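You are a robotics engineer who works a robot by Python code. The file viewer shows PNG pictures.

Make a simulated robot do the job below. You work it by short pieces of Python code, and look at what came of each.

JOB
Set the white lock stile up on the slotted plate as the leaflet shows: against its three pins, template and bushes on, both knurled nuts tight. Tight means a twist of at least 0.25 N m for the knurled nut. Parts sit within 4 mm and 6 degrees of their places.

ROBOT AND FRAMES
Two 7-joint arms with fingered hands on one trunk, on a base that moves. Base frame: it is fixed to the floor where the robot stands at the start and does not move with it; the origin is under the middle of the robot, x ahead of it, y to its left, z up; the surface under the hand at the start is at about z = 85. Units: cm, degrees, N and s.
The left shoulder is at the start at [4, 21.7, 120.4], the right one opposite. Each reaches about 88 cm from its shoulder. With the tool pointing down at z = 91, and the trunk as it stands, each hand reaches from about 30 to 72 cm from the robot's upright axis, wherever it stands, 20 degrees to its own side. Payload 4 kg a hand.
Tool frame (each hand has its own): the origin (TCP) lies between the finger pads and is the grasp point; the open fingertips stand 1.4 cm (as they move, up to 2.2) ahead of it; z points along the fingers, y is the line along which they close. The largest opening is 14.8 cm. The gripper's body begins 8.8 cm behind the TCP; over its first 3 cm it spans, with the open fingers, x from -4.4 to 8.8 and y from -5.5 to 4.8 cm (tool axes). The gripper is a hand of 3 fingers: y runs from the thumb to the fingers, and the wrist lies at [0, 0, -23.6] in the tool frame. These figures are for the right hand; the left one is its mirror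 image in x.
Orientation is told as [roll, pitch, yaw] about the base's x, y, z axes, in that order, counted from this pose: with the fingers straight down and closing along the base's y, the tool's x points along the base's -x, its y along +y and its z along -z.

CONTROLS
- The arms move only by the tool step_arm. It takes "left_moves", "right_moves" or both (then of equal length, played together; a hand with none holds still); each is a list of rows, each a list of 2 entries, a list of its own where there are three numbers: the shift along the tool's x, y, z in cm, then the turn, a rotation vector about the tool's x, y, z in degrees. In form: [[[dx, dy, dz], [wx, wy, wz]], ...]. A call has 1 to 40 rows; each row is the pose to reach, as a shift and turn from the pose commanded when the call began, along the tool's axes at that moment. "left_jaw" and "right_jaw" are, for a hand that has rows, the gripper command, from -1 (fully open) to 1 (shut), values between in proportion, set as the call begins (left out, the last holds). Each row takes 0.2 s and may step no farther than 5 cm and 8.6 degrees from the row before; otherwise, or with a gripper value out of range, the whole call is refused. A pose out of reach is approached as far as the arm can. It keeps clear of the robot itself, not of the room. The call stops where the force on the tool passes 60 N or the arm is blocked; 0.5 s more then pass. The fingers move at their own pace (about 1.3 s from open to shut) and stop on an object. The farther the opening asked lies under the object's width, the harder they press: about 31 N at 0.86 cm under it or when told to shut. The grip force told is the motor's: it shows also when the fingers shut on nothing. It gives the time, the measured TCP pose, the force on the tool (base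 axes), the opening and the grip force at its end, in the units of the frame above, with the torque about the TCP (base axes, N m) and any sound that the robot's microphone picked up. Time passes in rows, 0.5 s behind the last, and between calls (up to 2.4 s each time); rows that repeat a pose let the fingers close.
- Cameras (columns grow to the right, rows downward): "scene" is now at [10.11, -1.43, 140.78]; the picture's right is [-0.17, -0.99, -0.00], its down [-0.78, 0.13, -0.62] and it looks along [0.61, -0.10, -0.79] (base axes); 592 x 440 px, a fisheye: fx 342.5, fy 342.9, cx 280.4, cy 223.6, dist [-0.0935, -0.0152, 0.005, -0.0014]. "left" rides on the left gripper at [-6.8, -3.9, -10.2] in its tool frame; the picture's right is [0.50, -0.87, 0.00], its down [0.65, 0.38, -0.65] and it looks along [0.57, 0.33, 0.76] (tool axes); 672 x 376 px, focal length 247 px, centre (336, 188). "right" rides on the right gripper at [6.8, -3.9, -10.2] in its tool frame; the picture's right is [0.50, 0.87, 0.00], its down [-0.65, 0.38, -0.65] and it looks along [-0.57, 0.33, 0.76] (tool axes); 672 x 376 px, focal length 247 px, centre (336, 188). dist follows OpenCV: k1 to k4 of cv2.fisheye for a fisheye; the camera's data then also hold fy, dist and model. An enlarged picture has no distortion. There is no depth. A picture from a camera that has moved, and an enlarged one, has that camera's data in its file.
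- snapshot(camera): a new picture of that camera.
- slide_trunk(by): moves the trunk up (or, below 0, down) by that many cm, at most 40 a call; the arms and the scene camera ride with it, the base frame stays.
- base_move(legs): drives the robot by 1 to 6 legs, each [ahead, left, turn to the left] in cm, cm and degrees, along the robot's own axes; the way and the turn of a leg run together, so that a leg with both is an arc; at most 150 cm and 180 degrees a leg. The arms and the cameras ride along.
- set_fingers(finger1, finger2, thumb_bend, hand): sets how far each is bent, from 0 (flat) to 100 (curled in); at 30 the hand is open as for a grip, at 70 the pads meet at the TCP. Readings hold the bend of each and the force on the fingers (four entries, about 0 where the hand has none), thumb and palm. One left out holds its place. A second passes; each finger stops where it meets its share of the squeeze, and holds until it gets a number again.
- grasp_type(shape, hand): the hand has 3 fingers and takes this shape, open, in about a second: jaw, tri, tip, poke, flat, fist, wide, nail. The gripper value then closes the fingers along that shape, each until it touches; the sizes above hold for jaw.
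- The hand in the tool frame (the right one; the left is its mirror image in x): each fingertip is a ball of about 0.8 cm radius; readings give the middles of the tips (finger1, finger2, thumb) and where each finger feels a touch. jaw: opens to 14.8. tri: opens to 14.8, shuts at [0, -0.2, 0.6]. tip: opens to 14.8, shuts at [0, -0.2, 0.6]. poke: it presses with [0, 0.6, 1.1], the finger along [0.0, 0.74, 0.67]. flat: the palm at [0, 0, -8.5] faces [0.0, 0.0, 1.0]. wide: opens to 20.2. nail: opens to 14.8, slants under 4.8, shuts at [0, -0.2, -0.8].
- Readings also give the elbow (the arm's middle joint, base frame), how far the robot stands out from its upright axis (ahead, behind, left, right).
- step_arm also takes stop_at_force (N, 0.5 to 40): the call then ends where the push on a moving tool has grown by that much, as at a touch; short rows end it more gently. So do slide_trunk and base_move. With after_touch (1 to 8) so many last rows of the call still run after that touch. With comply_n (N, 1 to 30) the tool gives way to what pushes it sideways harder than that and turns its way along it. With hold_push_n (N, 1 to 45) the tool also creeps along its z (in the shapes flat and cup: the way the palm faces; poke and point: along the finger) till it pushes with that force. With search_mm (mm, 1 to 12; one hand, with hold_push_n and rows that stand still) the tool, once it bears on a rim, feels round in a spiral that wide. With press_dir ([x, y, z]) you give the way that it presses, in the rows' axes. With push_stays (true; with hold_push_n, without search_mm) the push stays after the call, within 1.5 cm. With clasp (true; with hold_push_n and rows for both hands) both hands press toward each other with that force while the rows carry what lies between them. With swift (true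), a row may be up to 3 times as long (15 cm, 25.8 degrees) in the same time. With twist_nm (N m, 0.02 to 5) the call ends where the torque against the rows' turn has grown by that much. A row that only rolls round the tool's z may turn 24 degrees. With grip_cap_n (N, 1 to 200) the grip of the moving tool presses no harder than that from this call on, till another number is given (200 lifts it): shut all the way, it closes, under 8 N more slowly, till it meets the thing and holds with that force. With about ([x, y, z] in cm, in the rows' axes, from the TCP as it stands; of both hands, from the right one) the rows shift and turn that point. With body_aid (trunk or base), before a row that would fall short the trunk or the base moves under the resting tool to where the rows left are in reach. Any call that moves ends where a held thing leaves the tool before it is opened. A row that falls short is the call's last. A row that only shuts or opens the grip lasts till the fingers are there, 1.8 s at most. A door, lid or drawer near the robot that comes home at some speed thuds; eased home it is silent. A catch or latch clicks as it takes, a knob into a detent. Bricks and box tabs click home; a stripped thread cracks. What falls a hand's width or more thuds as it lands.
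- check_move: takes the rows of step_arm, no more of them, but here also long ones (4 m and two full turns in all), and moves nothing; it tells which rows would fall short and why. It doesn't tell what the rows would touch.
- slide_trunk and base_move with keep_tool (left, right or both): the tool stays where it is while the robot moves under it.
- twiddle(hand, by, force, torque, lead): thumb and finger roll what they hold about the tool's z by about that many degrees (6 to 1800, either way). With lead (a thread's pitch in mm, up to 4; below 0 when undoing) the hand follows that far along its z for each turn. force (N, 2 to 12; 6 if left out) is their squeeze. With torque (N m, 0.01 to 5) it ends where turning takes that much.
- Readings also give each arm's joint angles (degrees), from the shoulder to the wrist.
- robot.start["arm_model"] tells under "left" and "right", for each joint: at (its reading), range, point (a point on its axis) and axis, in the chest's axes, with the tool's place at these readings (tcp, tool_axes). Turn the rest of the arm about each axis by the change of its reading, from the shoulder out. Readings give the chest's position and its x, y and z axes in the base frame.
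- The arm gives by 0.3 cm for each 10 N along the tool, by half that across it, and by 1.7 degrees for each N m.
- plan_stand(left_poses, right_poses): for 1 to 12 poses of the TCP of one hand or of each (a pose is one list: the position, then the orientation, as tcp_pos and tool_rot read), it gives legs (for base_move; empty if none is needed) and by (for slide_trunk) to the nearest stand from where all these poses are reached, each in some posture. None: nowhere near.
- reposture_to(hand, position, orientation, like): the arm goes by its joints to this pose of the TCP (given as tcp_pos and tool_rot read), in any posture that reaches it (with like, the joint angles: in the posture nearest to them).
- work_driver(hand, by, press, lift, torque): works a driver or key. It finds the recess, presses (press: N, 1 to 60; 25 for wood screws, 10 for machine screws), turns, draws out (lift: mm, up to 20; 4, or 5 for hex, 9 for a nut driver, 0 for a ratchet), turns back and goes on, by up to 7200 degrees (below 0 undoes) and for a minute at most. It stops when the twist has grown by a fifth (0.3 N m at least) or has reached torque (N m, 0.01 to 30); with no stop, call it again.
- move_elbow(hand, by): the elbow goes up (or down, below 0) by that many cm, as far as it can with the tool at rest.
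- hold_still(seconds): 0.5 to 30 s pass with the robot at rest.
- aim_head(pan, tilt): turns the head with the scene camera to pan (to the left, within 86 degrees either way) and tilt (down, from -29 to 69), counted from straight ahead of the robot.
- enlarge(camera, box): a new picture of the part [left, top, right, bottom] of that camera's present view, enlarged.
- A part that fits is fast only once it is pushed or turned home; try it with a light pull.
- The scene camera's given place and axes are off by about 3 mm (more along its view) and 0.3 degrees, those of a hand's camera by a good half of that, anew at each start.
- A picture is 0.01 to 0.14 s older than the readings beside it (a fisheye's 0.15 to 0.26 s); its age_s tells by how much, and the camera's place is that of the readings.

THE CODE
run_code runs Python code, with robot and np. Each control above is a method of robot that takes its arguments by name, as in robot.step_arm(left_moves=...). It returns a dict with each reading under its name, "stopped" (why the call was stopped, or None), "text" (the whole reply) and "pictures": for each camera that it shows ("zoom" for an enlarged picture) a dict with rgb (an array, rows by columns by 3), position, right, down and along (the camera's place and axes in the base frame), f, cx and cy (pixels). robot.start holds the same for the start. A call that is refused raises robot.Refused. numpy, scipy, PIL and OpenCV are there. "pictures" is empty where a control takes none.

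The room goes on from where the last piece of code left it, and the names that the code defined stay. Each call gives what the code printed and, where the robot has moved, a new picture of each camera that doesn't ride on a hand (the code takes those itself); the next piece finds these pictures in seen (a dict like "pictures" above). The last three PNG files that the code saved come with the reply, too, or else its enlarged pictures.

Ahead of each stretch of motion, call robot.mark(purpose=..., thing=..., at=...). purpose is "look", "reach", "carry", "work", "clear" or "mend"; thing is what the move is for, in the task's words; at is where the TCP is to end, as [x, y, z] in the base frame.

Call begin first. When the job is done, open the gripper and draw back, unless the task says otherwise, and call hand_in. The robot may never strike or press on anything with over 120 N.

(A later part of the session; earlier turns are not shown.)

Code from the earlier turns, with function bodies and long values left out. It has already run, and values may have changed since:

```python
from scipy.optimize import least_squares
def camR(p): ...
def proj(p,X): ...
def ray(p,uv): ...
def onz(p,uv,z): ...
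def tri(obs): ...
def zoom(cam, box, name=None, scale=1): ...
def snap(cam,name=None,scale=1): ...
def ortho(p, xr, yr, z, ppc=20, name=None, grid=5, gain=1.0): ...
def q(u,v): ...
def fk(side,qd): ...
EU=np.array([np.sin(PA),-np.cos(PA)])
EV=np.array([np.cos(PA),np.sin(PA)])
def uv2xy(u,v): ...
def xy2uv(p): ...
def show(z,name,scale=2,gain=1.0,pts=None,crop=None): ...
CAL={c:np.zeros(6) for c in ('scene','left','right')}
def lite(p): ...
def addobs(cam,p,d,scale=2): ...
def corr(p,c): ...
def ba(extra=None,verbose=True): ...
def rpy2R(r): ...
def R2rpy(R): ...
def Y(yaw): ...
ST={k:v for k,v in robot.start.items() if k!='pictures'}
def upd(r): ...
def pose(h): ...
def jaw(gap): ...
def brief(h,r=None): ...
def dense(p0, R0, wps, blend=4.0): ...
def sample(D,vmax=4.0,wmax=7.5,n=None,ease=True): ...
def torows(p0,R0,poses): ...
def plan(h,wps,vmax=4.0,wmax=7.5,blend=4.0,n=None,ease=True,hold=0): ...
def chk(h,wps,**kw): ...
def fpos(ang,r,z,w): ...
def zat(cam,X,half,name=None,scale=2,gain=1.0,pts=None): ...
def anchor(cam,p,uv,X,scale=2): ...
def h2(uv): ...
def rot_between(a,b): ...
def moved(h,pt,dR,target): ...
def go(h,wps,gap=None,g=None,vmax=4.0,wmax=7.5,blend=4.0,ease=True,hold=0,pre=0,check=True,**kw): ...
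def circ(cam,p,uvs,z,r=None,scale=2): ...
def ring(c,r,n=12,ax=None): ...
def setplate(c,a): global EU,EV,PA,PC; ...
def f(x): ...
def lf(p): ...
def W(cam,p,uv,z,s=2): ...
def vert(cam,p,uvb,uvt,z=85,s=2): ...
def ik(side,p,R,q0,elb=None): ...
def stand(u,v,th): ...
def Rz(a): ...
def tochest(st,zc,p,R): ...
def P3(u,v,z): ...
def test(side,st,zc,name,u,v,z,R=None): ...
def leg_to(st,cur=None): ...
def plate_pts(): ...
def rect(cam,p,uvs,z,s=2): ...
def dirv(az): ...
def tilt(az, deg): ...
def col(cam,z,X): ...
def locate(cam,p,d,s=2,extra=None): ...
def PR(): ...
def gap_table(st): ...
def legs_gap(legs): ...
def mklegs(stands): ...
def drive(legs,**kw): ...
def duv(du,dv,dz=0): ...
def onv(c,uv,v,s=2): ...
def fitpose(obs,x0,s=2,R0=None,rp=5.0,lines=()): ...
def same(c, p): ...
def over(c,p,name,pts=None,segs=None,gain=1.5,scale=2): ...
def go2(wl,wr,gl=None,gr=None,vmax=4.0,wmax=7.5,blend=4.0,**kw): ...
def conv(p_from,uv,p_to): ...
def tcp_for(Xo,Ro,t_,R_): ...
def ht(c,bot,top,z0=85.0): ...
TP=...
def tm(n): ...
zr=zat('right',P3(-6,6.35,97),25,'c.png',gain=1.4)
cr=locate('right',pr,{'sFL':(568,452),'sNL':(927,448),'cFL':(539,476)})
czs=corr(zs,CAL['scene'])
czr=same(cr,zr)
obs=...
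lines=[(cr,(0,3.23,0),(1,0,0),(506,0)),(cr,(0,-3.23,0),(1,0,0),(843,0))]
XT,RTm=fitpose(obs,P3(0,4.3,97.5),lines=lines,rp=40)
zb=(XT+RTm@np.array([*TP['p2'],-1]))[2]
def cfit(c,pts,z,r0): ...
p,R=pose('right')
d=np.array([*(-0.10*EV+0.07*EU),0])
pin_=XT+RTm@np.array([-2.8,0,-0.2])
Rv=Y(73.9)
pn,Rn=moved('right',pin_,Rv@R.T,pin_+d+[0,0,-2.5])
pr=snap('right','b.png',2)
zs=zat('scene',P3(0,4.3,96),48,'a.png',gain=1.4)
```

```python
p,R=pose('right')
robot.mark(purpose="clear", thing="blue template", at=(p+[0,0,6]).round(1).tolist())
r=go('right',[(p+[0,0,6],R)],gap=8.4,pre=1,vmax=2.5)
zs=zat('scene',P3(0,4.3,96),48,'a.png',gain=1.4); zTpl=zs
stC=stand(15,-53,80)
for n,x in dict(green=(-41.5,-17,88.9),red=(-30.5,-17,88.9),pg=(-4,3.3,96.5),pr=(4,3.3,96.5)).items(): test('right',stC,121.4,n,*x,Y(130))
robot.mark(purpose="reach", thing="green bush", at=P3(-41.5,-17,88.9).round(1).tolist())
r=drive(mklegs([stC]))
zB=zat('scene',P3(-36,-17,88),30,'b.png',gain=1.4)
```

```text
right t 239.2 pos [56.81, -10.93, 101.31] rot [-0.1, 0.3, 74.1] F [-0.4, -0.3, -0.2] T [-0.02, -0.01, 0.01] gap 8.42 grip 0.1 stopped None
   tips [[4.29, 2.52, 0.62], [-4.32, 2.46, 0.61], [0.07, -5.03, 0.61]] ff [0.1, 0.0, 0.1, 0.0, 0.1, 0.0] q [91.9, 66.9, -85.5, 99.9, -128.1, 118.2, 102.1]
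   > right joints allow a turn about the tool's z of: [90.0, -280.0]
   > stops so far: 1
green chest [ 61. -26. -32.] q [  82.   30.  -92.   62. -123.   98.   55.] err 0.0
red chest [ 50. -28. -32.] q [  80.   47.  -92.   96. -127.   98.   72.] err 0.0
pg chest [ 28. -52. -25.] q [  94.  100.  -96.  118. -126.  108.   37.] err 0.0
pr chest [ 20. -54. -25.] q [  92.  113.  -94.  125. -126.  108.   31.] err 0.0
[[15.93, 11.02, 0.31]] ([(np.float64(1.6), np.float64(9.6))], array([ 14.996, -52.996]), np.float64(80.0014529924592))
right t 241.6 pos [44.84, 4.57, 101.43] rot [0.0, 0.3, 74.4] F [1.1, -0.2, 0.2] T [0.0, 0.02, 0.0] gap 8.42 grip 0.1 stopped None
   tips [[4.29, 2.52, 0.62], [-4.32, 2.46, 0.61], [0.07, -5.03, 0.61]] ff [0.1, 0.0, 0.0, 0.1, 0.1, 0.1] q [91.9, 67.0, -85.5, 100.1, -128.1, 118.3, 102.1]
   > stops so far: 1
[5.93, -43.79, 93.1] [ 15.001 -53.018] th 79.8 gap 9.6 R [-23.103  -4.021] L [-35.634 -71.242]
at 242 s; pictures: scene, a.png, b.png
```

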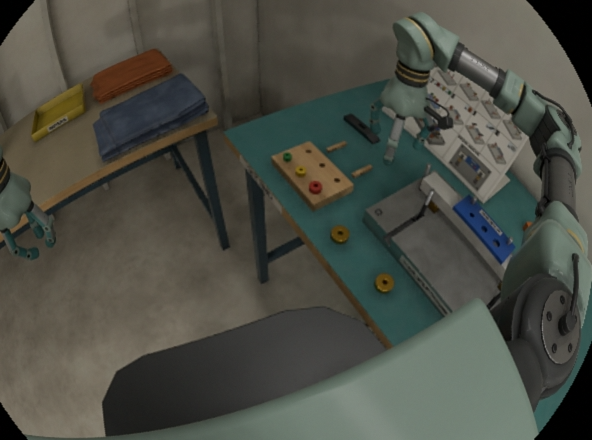

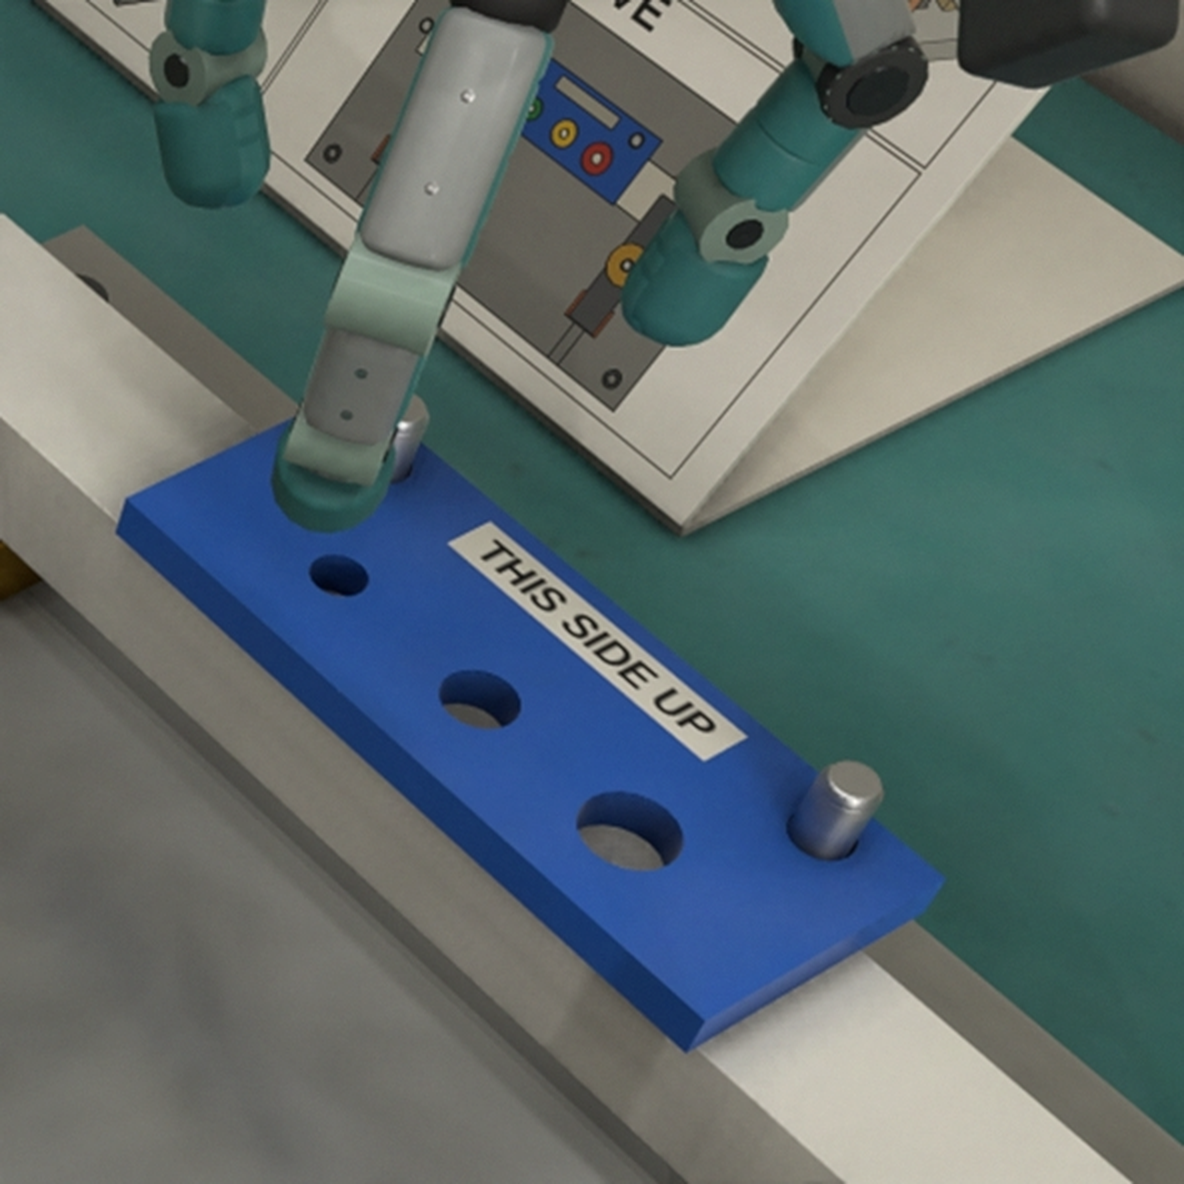

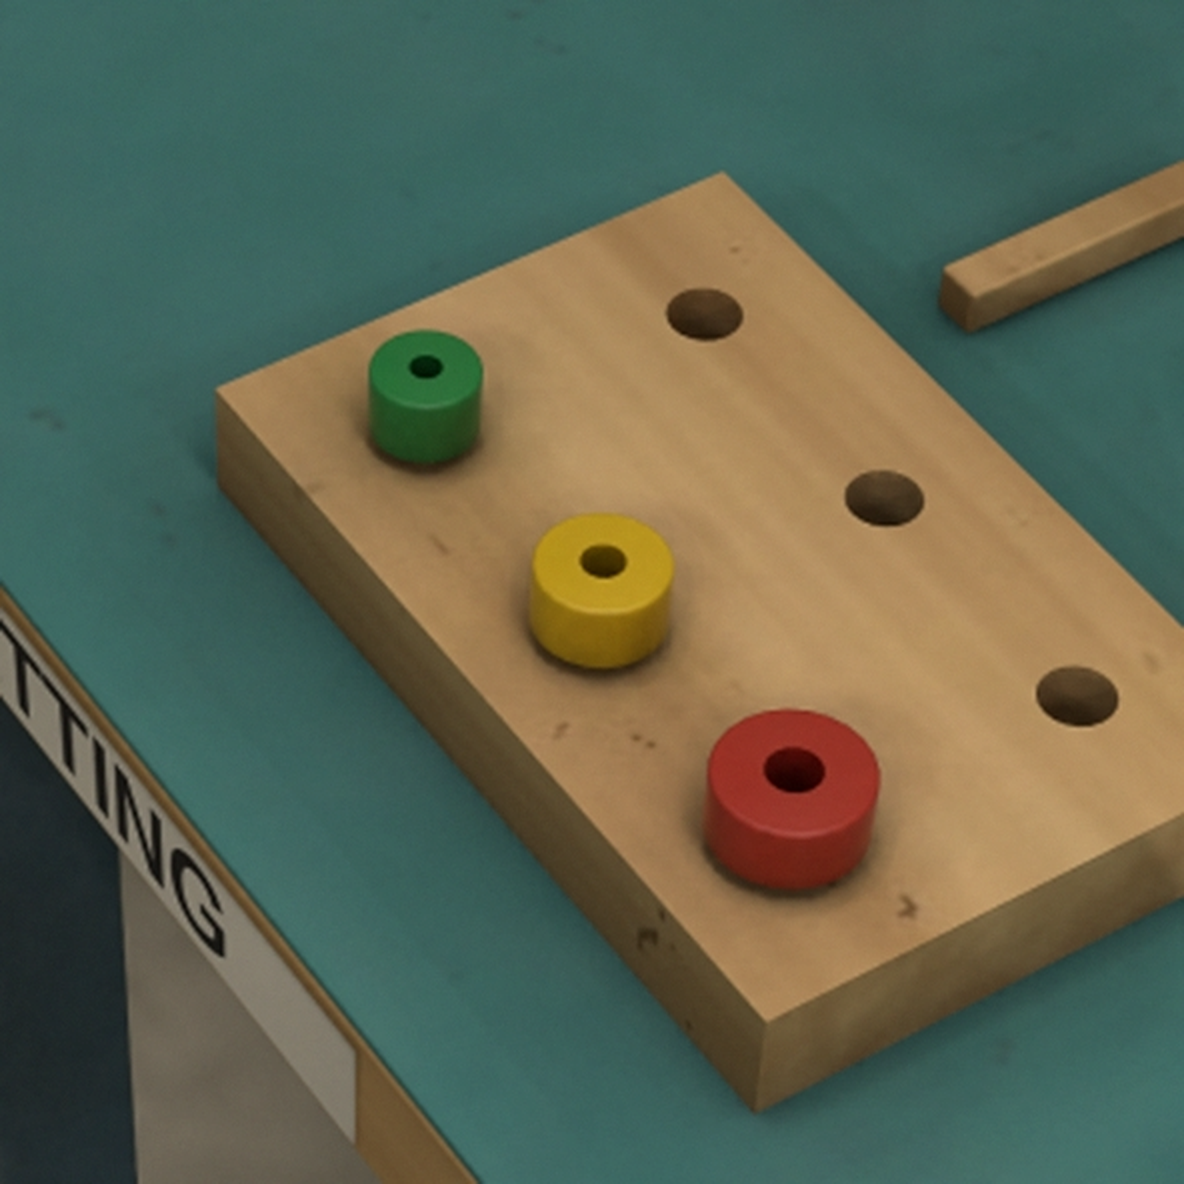

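```python
for n,uv in dict(g=(339,575),y=(480,699),r=(630,831),NL=(127,498),NR=(706,1019),FR=(946,880)).items(): print(n,W('scene',zTpl,uv,95.0))
print('pin3',W('scene',zTpl,(855,780),96.5))
cB=corr(zB,CAL['scene'])
print('holder h',ht(cB,(757,1112),(767,1021)),ht(cB,(219,485),(216,391)))
for n,(c,l,r_,ft,fb) in dict(g=((426,366),(369,370),(484,370),(426,407),(425,464)),y=((603,561),(532,563),(675,563),(602,612),(599,668)),r=((794,769),(707,772),(880,772),(793,834),(790,890))).items():
    h_=ht(cB,fb,ft,87.35)
    print(n,W('scene',zB,c,h_),'dia',np.linalg.norm(onz(cB,h2(l),h_)-onz(cB,h2(r_),h_)).round(2),'top',round(h_,2),W('scene',zB,c,89.0))
zs=zat('scene',P3(0,4.3,96),48,'a.png',gain=1.4)
```

```text
g [-3.96  3.34 95.  ]
y [ 0.05  3.31 95.  ]
r [ 4.06  3.27 95.  ]
NL [-7.96  1.17 95.  ]
NR [ 8.02  1.09 95.  ]
FR [ 8.1   7.43 95.  ]
pin3 [ 6.05  6.38 96.5 ]
holder h 87.35431174336014 87.30228993246754
g [-41.85 -16.56  88.7 ] dia 2.01 top 88.7 [-41.58 -16.74  89.  ]
y [-36.28 -16.58  88.69] dia 2.41 top 88.69 [-36.03 -16.77  89.  ]
r [-30.73 -16.59  88.71] dia 2.8 top 88.71 [-30.53 -16.76  89.  ]
at 242 s; pictures: a.png
```

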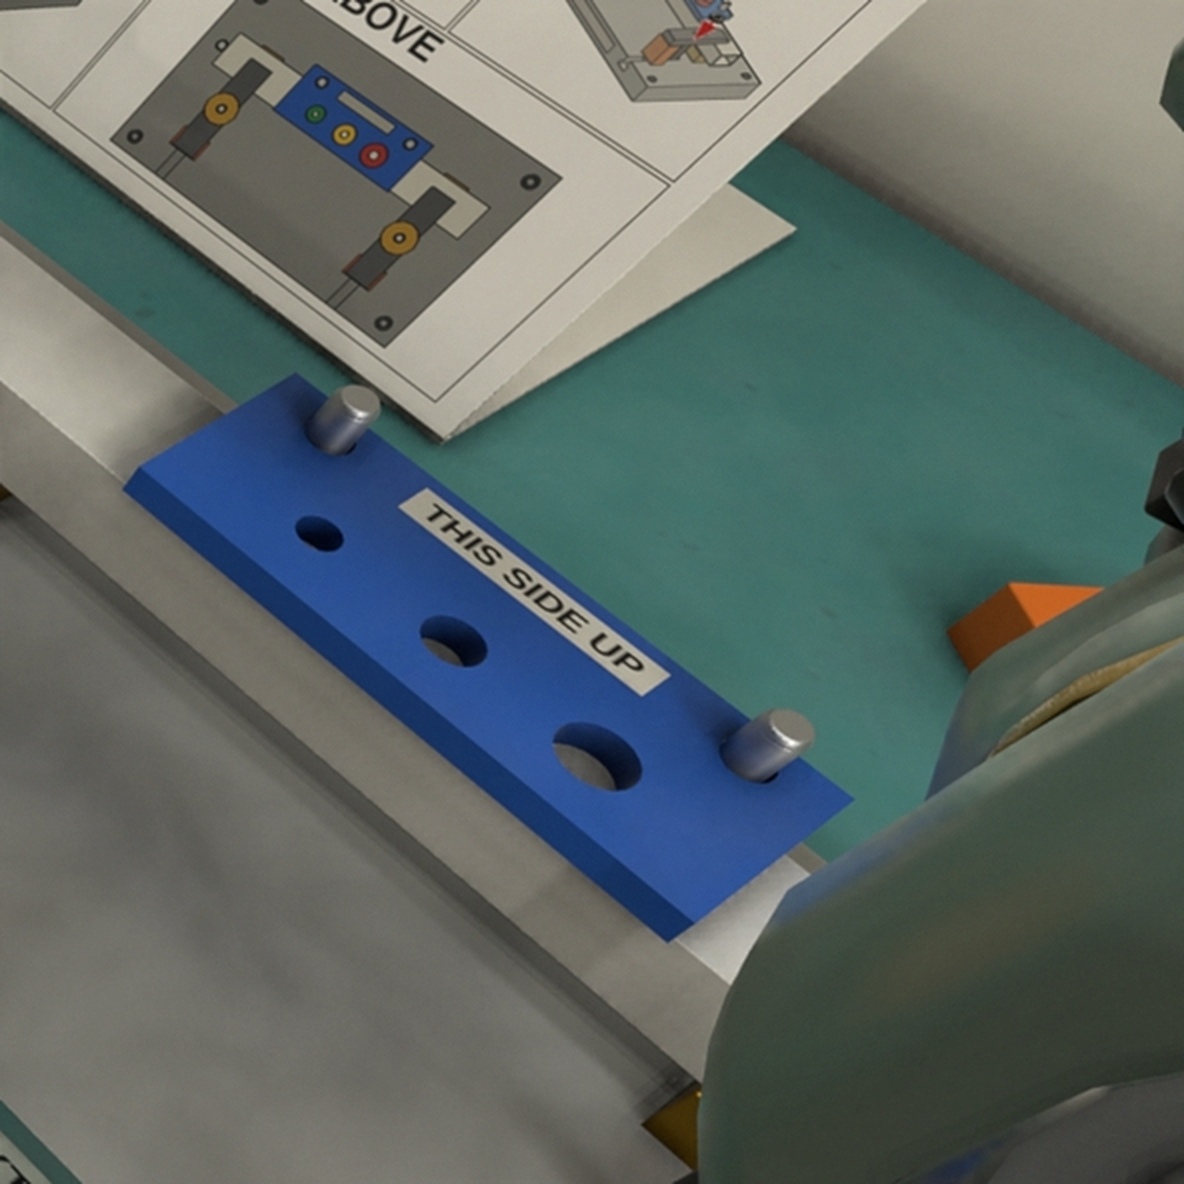

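```python
HO={'g':(-3.97,3.33),'y':(0.04,3.30),'r':(4.05,3.27)}
RG=Y(98.3)
r=go('right',[(P3(-38,-14.5,97),RG),(P3(-41.55,-16.85,91.8),RG)],gap=3.8,vmax=3.5,blend=3)
pr=snap('right','b.png',2)
```

```text
right t 244.7 pos [28.17, 19.8, 91.72] rot [-0.1, -0.1, 98.1] F [-0.4, -0.2, -0.1] T [0.0, 0.01, 0.0] gap 3.85 grip 0.0 stopped None
   tips [[2.26, 1.39, 0.64], [-2.29, 1.36, 0.51], [0.08, -2.73, 0.58]] ff [0.0, 0.0, 0.0, 0.0, 0.0, 0.0] q [83.1, 31.4, -87.4, 64.0, -127.9, 104.3, 84.8]
   > right joints allow a turn about the tool's z of: [100.0, -260.0]
   > stops so far: 1
at 245 s; pictures: scene, b.png
```

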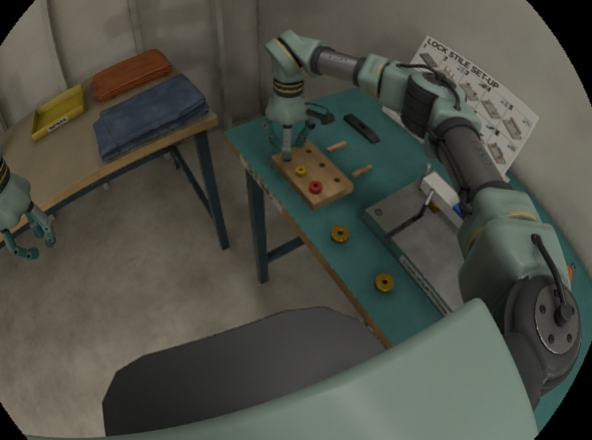

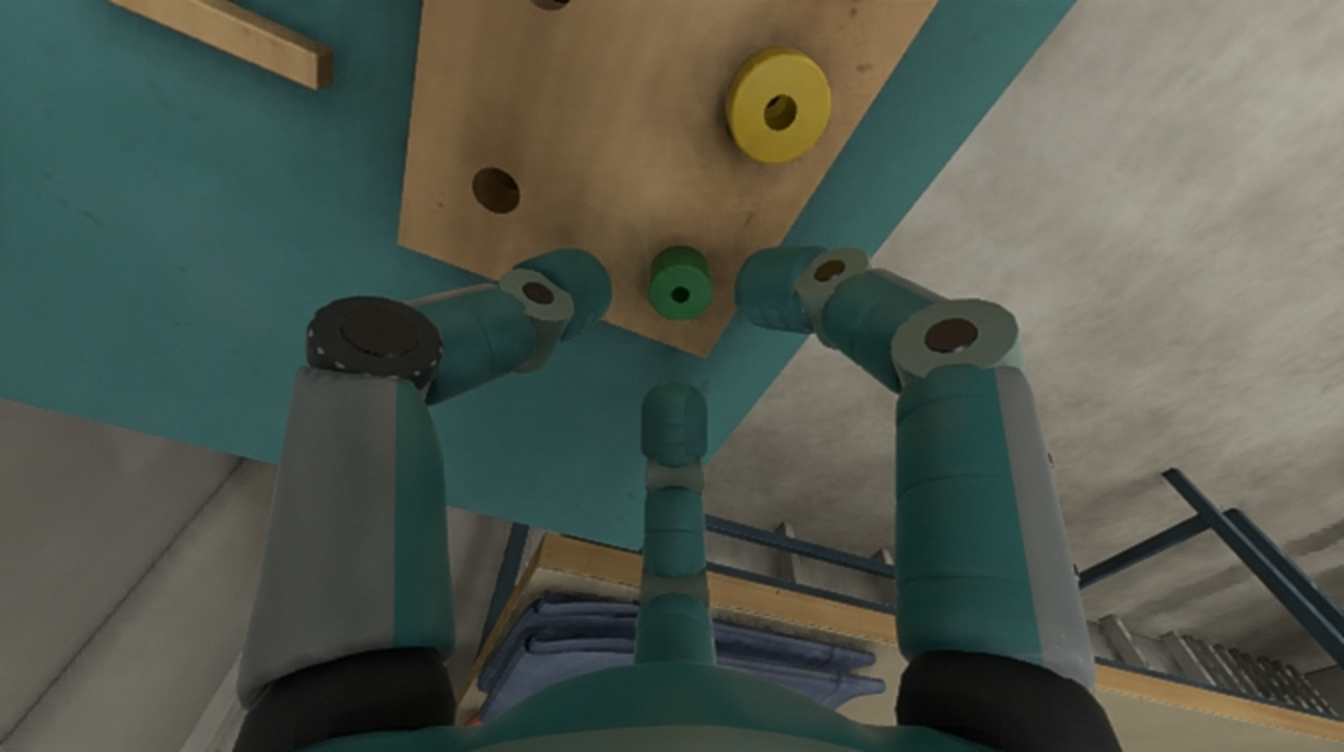

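```python
cr=corr(pr,CAL['right'])
for n,a,b in [('g',(680,294),(426,366)),('y',(780,113),(603,561)),('hole',(496,190),(705,314)),('corner',(398,243),(724,171)),('corner2',(706,358),(216,391))]:
    x,res=tri([(cr,h2(a)),(cB,h2(b))]); print(n,xy2uv(x),x[2].round(2),res)
for z in (88.7,88.9,89.1): print(z,W('right',pr,(680,294),z),W('right',pr,(780,113),z), np.linalg.norm(onz(cr,h2((649,292)),z)-onz(cr,h2((712,292)),z)).round(2))
print(xy2uv(pose('right')[0]))
```

```text
g [-41.264 -16.95 ] 89.34 [0.001, 0.001]
y [-35.905 -16.941] 89.24 [0.066, 0.066]
hole [-41.146 -11.119] 87.89 [0.058, 0.058]
corner [-43.783  -8.884] 88.26 [0.046, 0.046]
corner2 [-44.227 -19.447] 87.66 [0.014, 0.014]
88.7 [-41.62 -17.12  88.7 ] [-36.02 -17.13  88.7 ] 1.94
88.9 [-41.51 -17.07  88.9 ] [-36.   -17.08  88.9 ] 1.91
89.1 [-41.4  -17.02  89.1 ] [-35.98 -17.02  89.1 ] 1.88
[-41.762 -16.737]
at 245 s; pictures: none, as the robot has not moved
```

```python
r=go('right',[(P3(-41.53,-17.07,90.3),RG),(P3(-41.53,-17.07,88.95),RG)],vmax=0.9,blend=0.5,stop_at_force=3)
pr=snap('right','b.png',2)
print(W('right',pr,(672,352),88.85))
```

```text
right t 246.6 pos [27.88, 19.38, 89.04] rot [-0.1, 0.1, 98.7] F [0.0, -0.4, -0.1] T [0.0, 0.02, 0.02] gap 3.85 grip 0.0 stopped None
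   tips [[2.26, 1.39, 0.64], [-2.29, 1.36, 0.51], [0.08, -2.73, 0.58]] ff [0.1, 0.6, 0.0, 0.1, 0.0, 0.0] q [80.1, 31.0, -87.0, 63.5, -128.3, 101.5, 85.8]
   > right_touch: [-, [-2.44, 1.0, 1.47], -]
   > right joints allow a turn about the tool's z of: [100.0, -260.0]
   > stops so far: 1
[-41.55 -17.14  88.85]
at 247 s; pictures: scene, b.png
```

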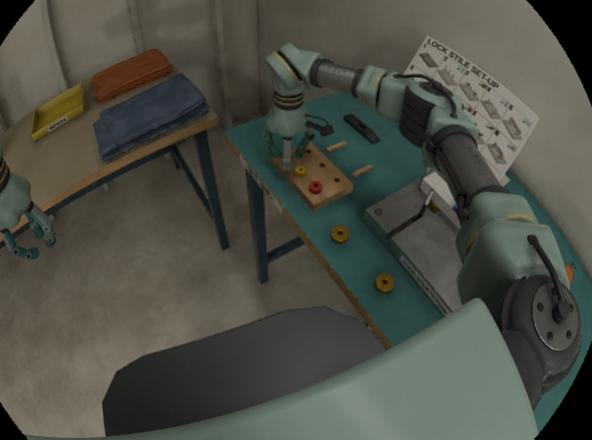

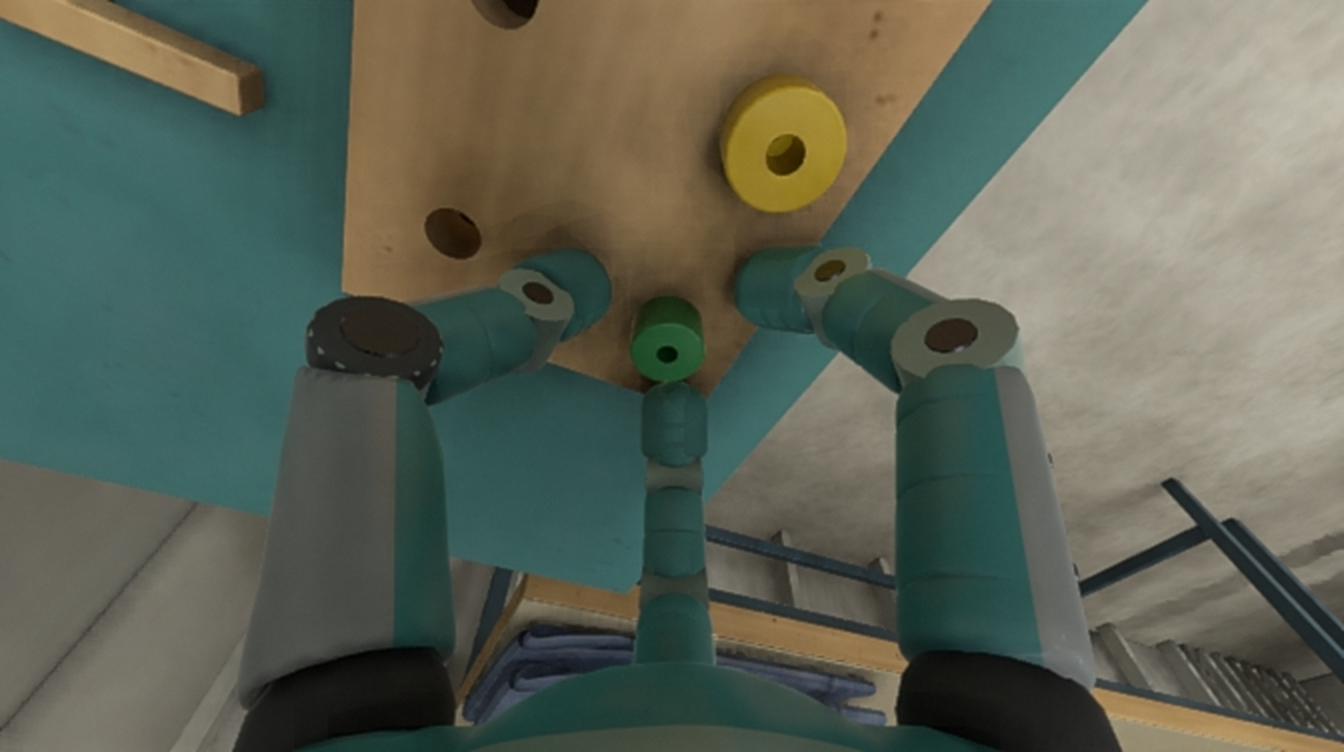

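```python
print(W('right',pr,(667,353),89.0),xy2uv(pose('right')[0]))
r=go('right',[],gap=1.5,pre=3)
pr0=snap('right','a.png',2)
assert ST['right_grip_force']>5
p,R=pose('right')
robot.mark(purpose="carry", thing="green bush", at=P3(*HO['g'],96.5).round(1).tolist())
r=go('right',[(p+[0,0,2.5],R)],vmax=0.7,stop_at_force=8)
pr=snap('right','b.png',2)
zs=zat('scene',pose('right')[0]-[0,0,1],19,'c.png',gain=1.4)
```

```text
[-41.53 -16.99  89.  ] [-41.42  -17.116]
right t 248.2 pos [27.85, 19.4, 89.0] rot [-0.1, 0.2, 98.7] F [0.7, -0.4, 0.5] T [0.02, 0.06, -0.01] gap 2.16 grip 25.8 stopped None
   tips [[1.22, 0.76, 0.26], [-1.17, 0.7, 0.41], [-0.06, -1.63, 0.37]] ff [21.5, 22.1, 0.0, 0.0, 22.4, 0.0] q [80.1, 31.0, -87.0, 63.5, -128.3, 101.4, 85.8]
   > right_mean force: [-0.3, 0.17, 0.18]
   > right_touch: [[0.8, 0.39, 0.24], [-0.8, 0.51, 0.4], [0.05, -1.06, 0.45]]
   > right joints allow a turn about the tool's z of: [100.0, -260.0]
   > stops so far: 1
right t 249.8 pos [27.84, 19.41, 91.45] rot [-0.1, 0.1, 98.7] F [0.2, -0.4, -0.2] T [0.0, 0.0, 0.02] gap 2.16 grip 24.7 stopped None
   tips [[1.22, 0.76, 0.26], [-1.17, 0.7, 0.41], [-0.06, -1.63, 0.37]] ff [19.8, 21.4, 0.0, 0.0, 22.4, 0.0] q [82.8, 31.5, -87.5, 64.9, -127.9, 104.0, 85.3]
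   > right_touch: [[0.85, 0.38, 0.33], [-0.83, 0.37, 0.34], [0.0, -1.17, 0.39]]
   > right joints allow a turn about the tool's z of: [100.0, -260.0]
   > stops so far: 1
at 250 s; pictures: scene, a.png, b.png, c.png
```

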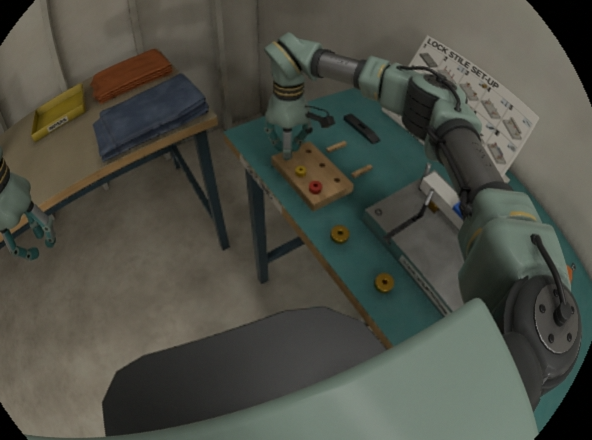

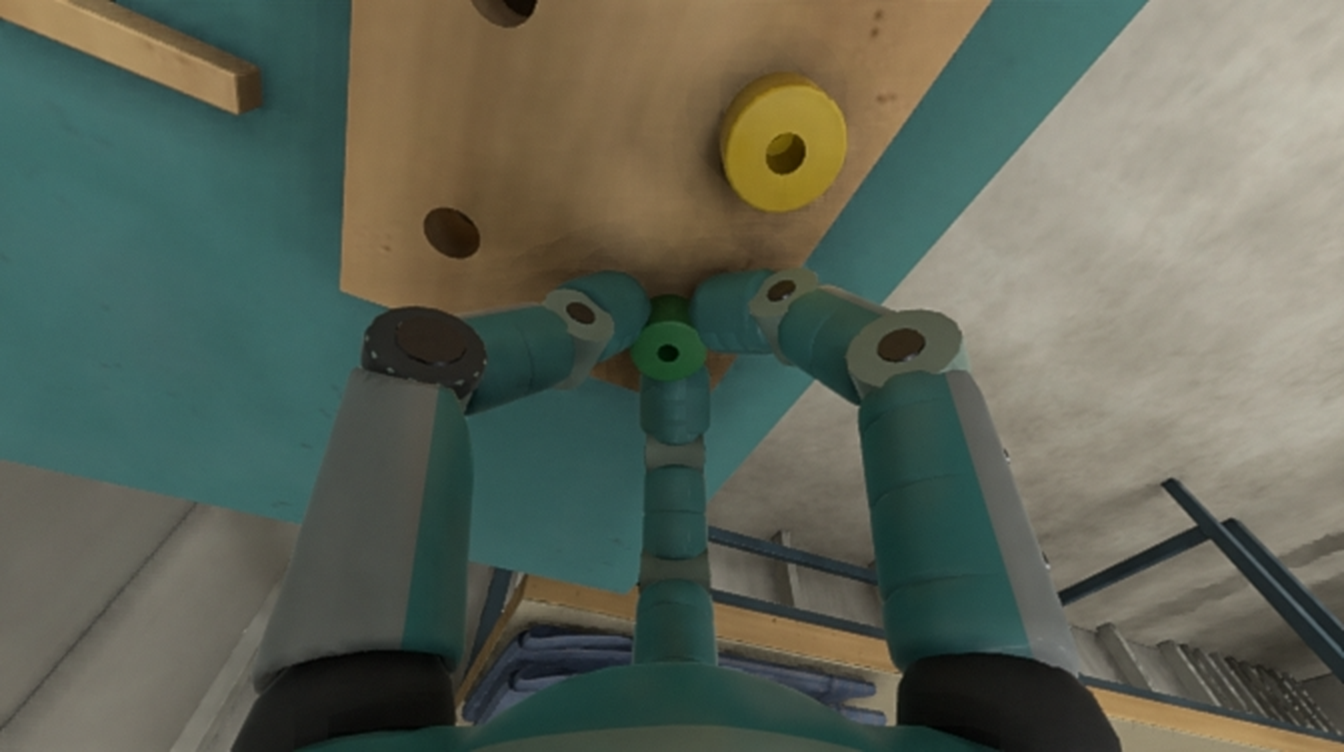

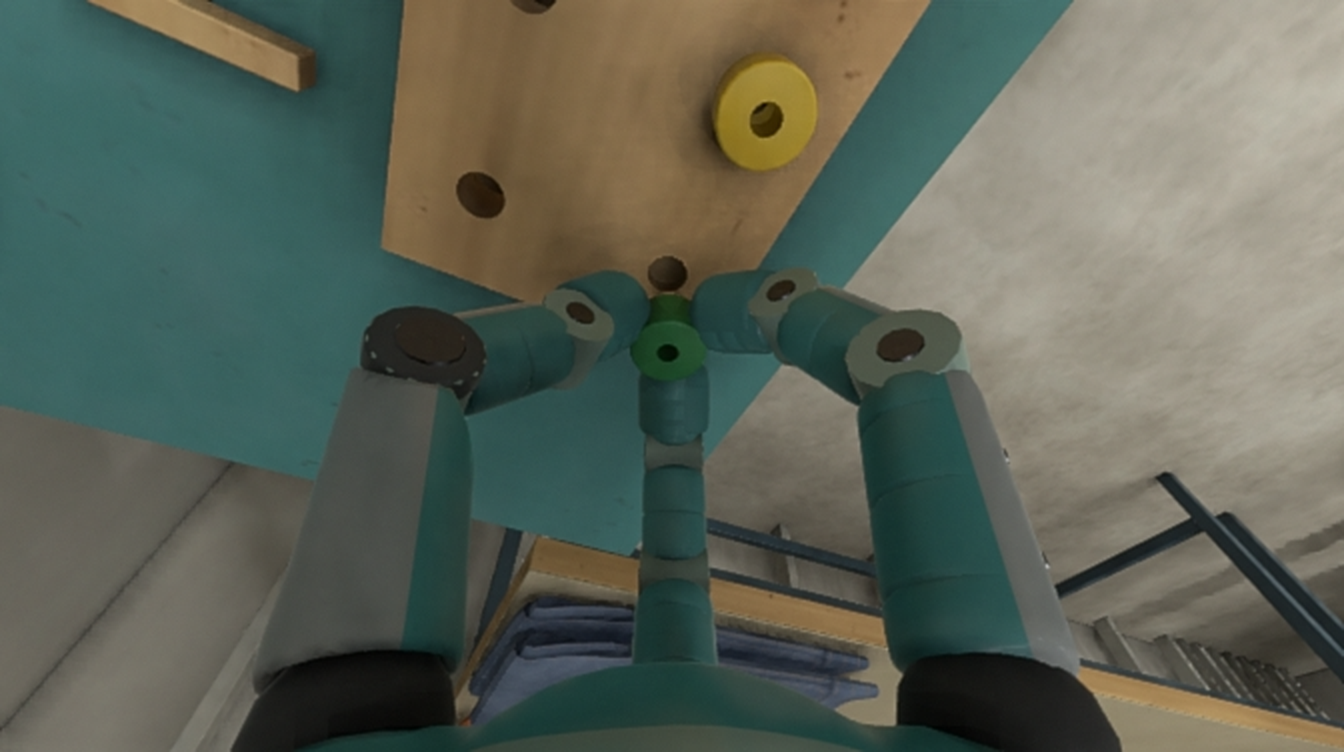

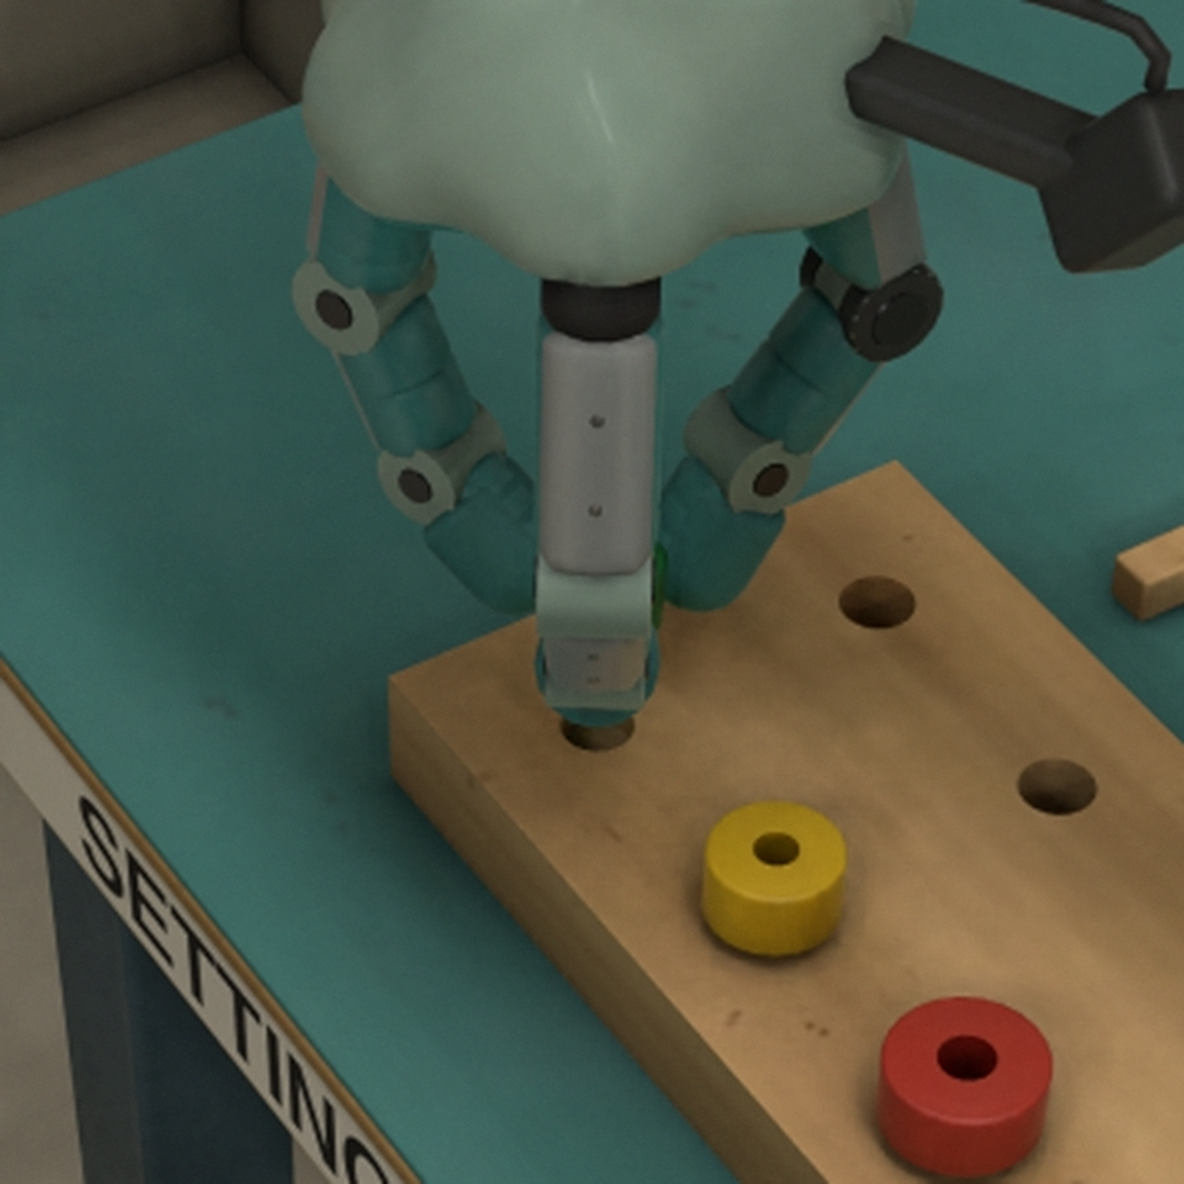

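```python
ref_px=(667,273)
cr=corr(pr,CAL['right']); p,R=pose('right')
Hh=onz(cr,h2(ref_px),87.45); ref_t=R.T@(Hh-p); print('hole in tool',ref_t)
tg=P3(*HO['g'],95.0)-RG@ref_t
r=go('right',[(P3(-39,-15,99.5),RG),(P3(-22,-6,101),RG),(tg+[0,0,2],RG),(tg,RG)],vmax=4,blend=3)
pr=snap('right','b.png',2)
zs=zat('scene',P3(-3,3.3,96.5),25,'a.png',gain=1.4)
```

```text
hole in tool [-0.05  -0.114  4.   ]
right t 254.0 pos [56.33, -12.62, 98.88] rot [-0.2, 0.1, 98.2] F [-0.2, -0.2, 0.2] T [0.02, 0.01, 0.01] gap 2.14 grip 23.6 stopped None
   tips [[1.18, 0.58, 0.4], [-1.25, 0.62, 0.41], [-0.06, -1.63, 0.37]] ff [18.6, 20.0, 0.0, 0.0, 23.4, 0.0] q [91.5, 99.8, -88.9, 119.2, -126.2, 112.9, 67.4]
   > right_touch: [[0.83, 0.38, 0.34], [-0.8, 0.28, 0.41], [0.02, -1.22, 0.33]]
   > right joints allow a turn about the tool's z of: [110.0, -240.0]
   > stops so far: 1
at 254 s; pictures: scene, b.png, a.png
```

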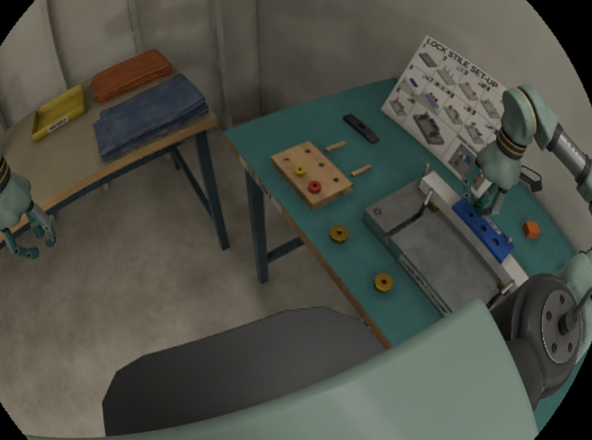

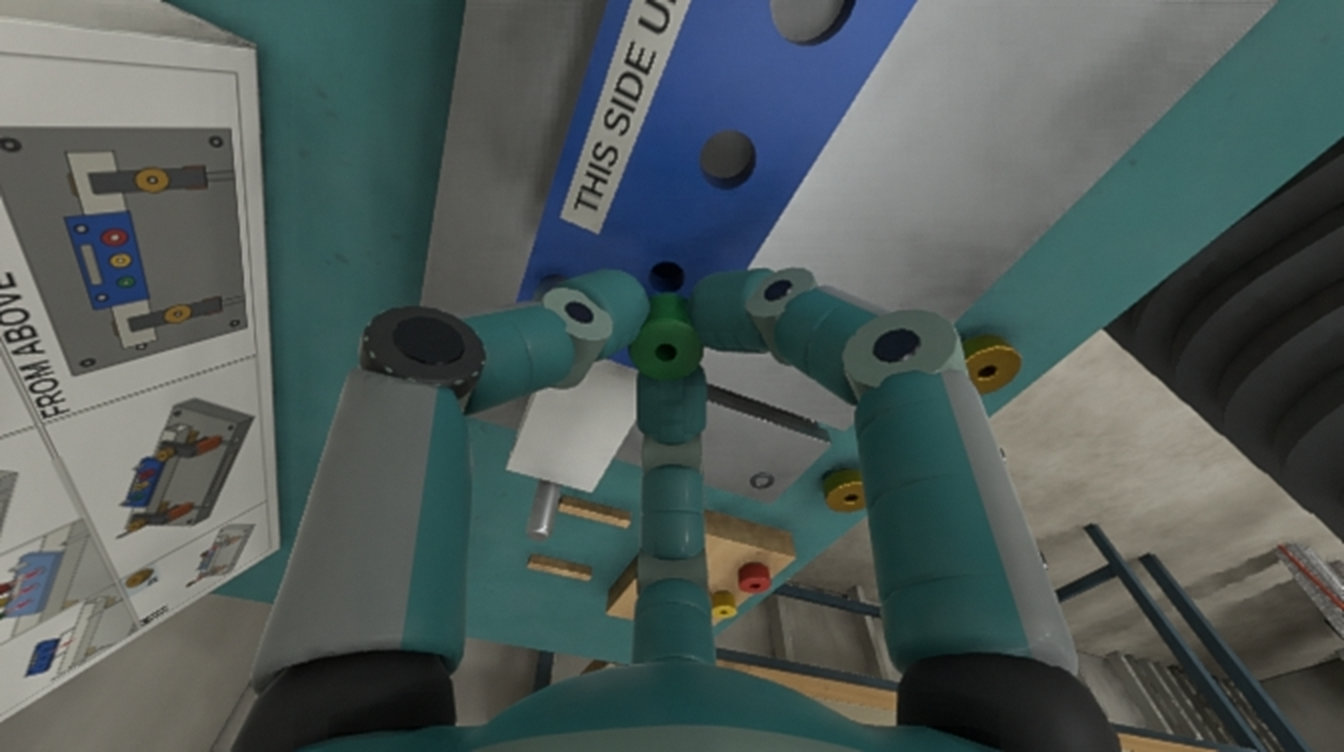

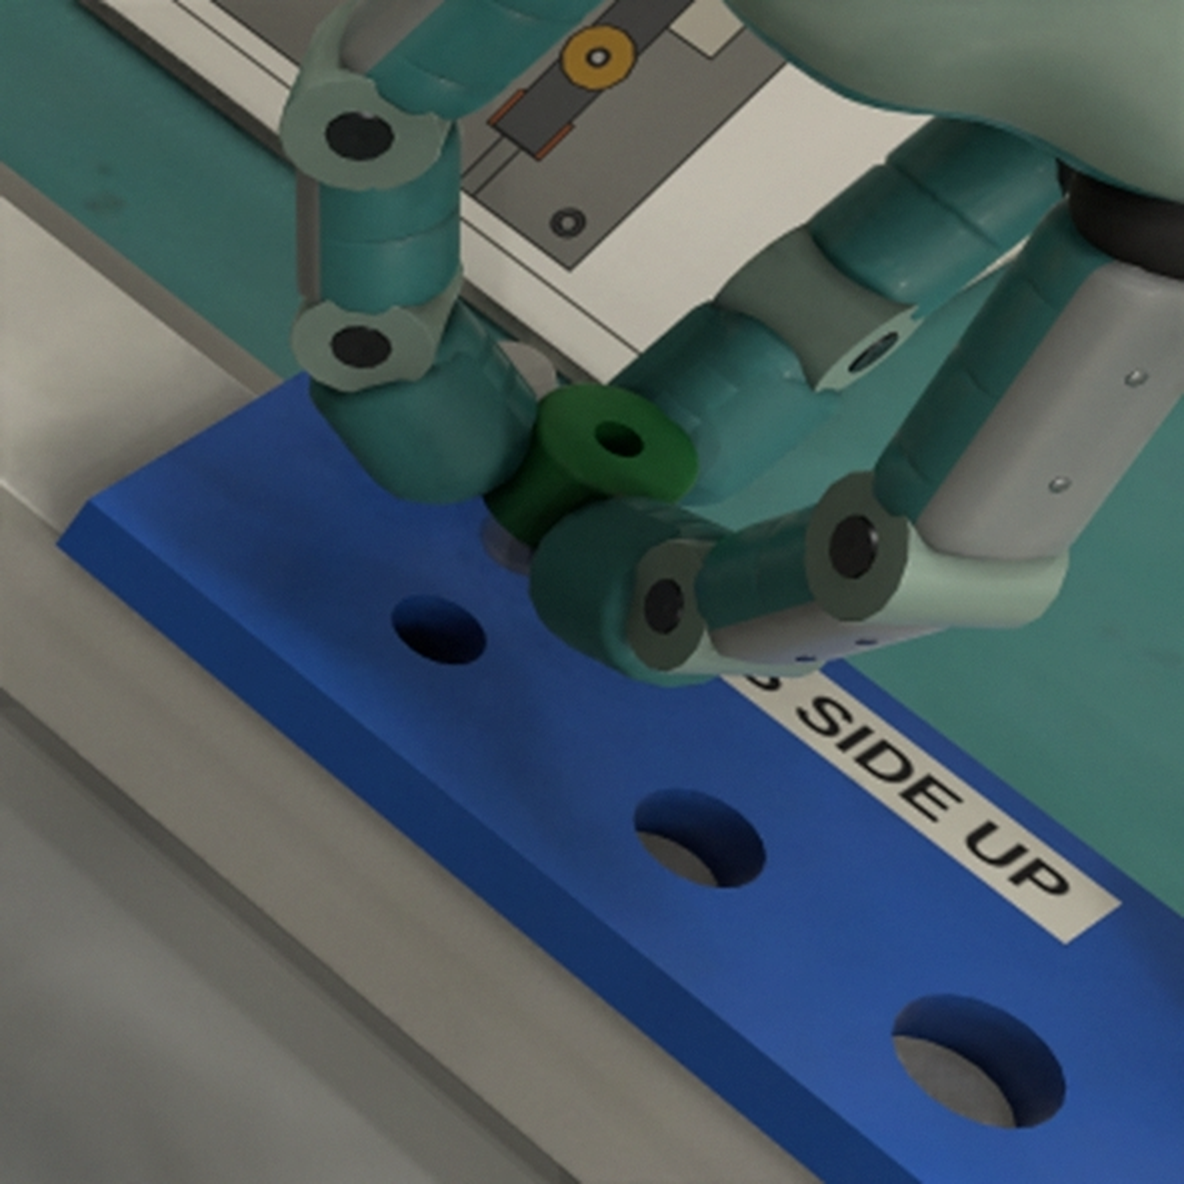

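```python
def bush_down(hole_px,top_px,top_px0,ref_t,hz=95.0,depth=1.5):
    cr=corr(pr,CAL['right']); p,R=pose('right')
    H=onz(cr,h2(hole_px),hz)
    sh=onz(cr,h2(top_px),p[2])-onz(cr,h2(top_px0),p[2])
    stem=p+R@np.array([ref_t[0],ref_t[1],depth+0.5])+sh
    d=H-stem; d[2]=0; print('hole',xy2uv(H),'corr uv',(d[:2]@EU).round(2),(d[:2]@EV).round(2))
    return p,R,d
p,R,d=bush_down((666,276),(665,351),(667.5,352),ref_t)
q=p+d
r=go('right',[(np.array([q[0],q[1],97.8]),R),(np.array([q[0],q[1],96.35]),R)],vmax=0.35,blend=0.2,stop_at_force=3)
pr=snap('right','b.png',2)
zs=zat('scene',P3(-3,3.3,96.5),25,'a.png',gain=1.4)
```

```text
hole [-3.878  3.278] corr uv -0.12 -0.12
right t 256.4 pos [55.96, -12.36, 96.92] rot [-0.2, 0.1, 98.2] F [0.4, -0.4, 0.9] T [0.02, -0.02, 0.0] gap 2.17 grip 23.5 stopped stopped in row 10 (right hand): the force on the tool changed by as much as was asked; the commanded pose now lies on the row's line, as far along as the tool got
   tips [[1.18, 0.58, 0.4], [-1.25, 0.62, 0.41], [-0.05, -1.64, 0.47]] ff [18.1, 20.1, 0.0, 0.1, 23.1, 0.0] q [90.1, 99.5, -91.4, 119.2, -125.3, 107.9, 70.3]
   > right_touch: [[0.73, 0.31, 0.41], [-0.92, 0.31, 0.43], [-0.06, -1.2, 0.4]]
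   > right joints allow a turn about the tool's z of: [100.0, -240.0]
   > stops so far: 1
   > stopped in row 10 (right hand): the force on the tool changed by as much as was asked; the commanded pose now lies on the row's line, as far along as the tool got
at 256 s; pictures: scene, b.png, a.png
```

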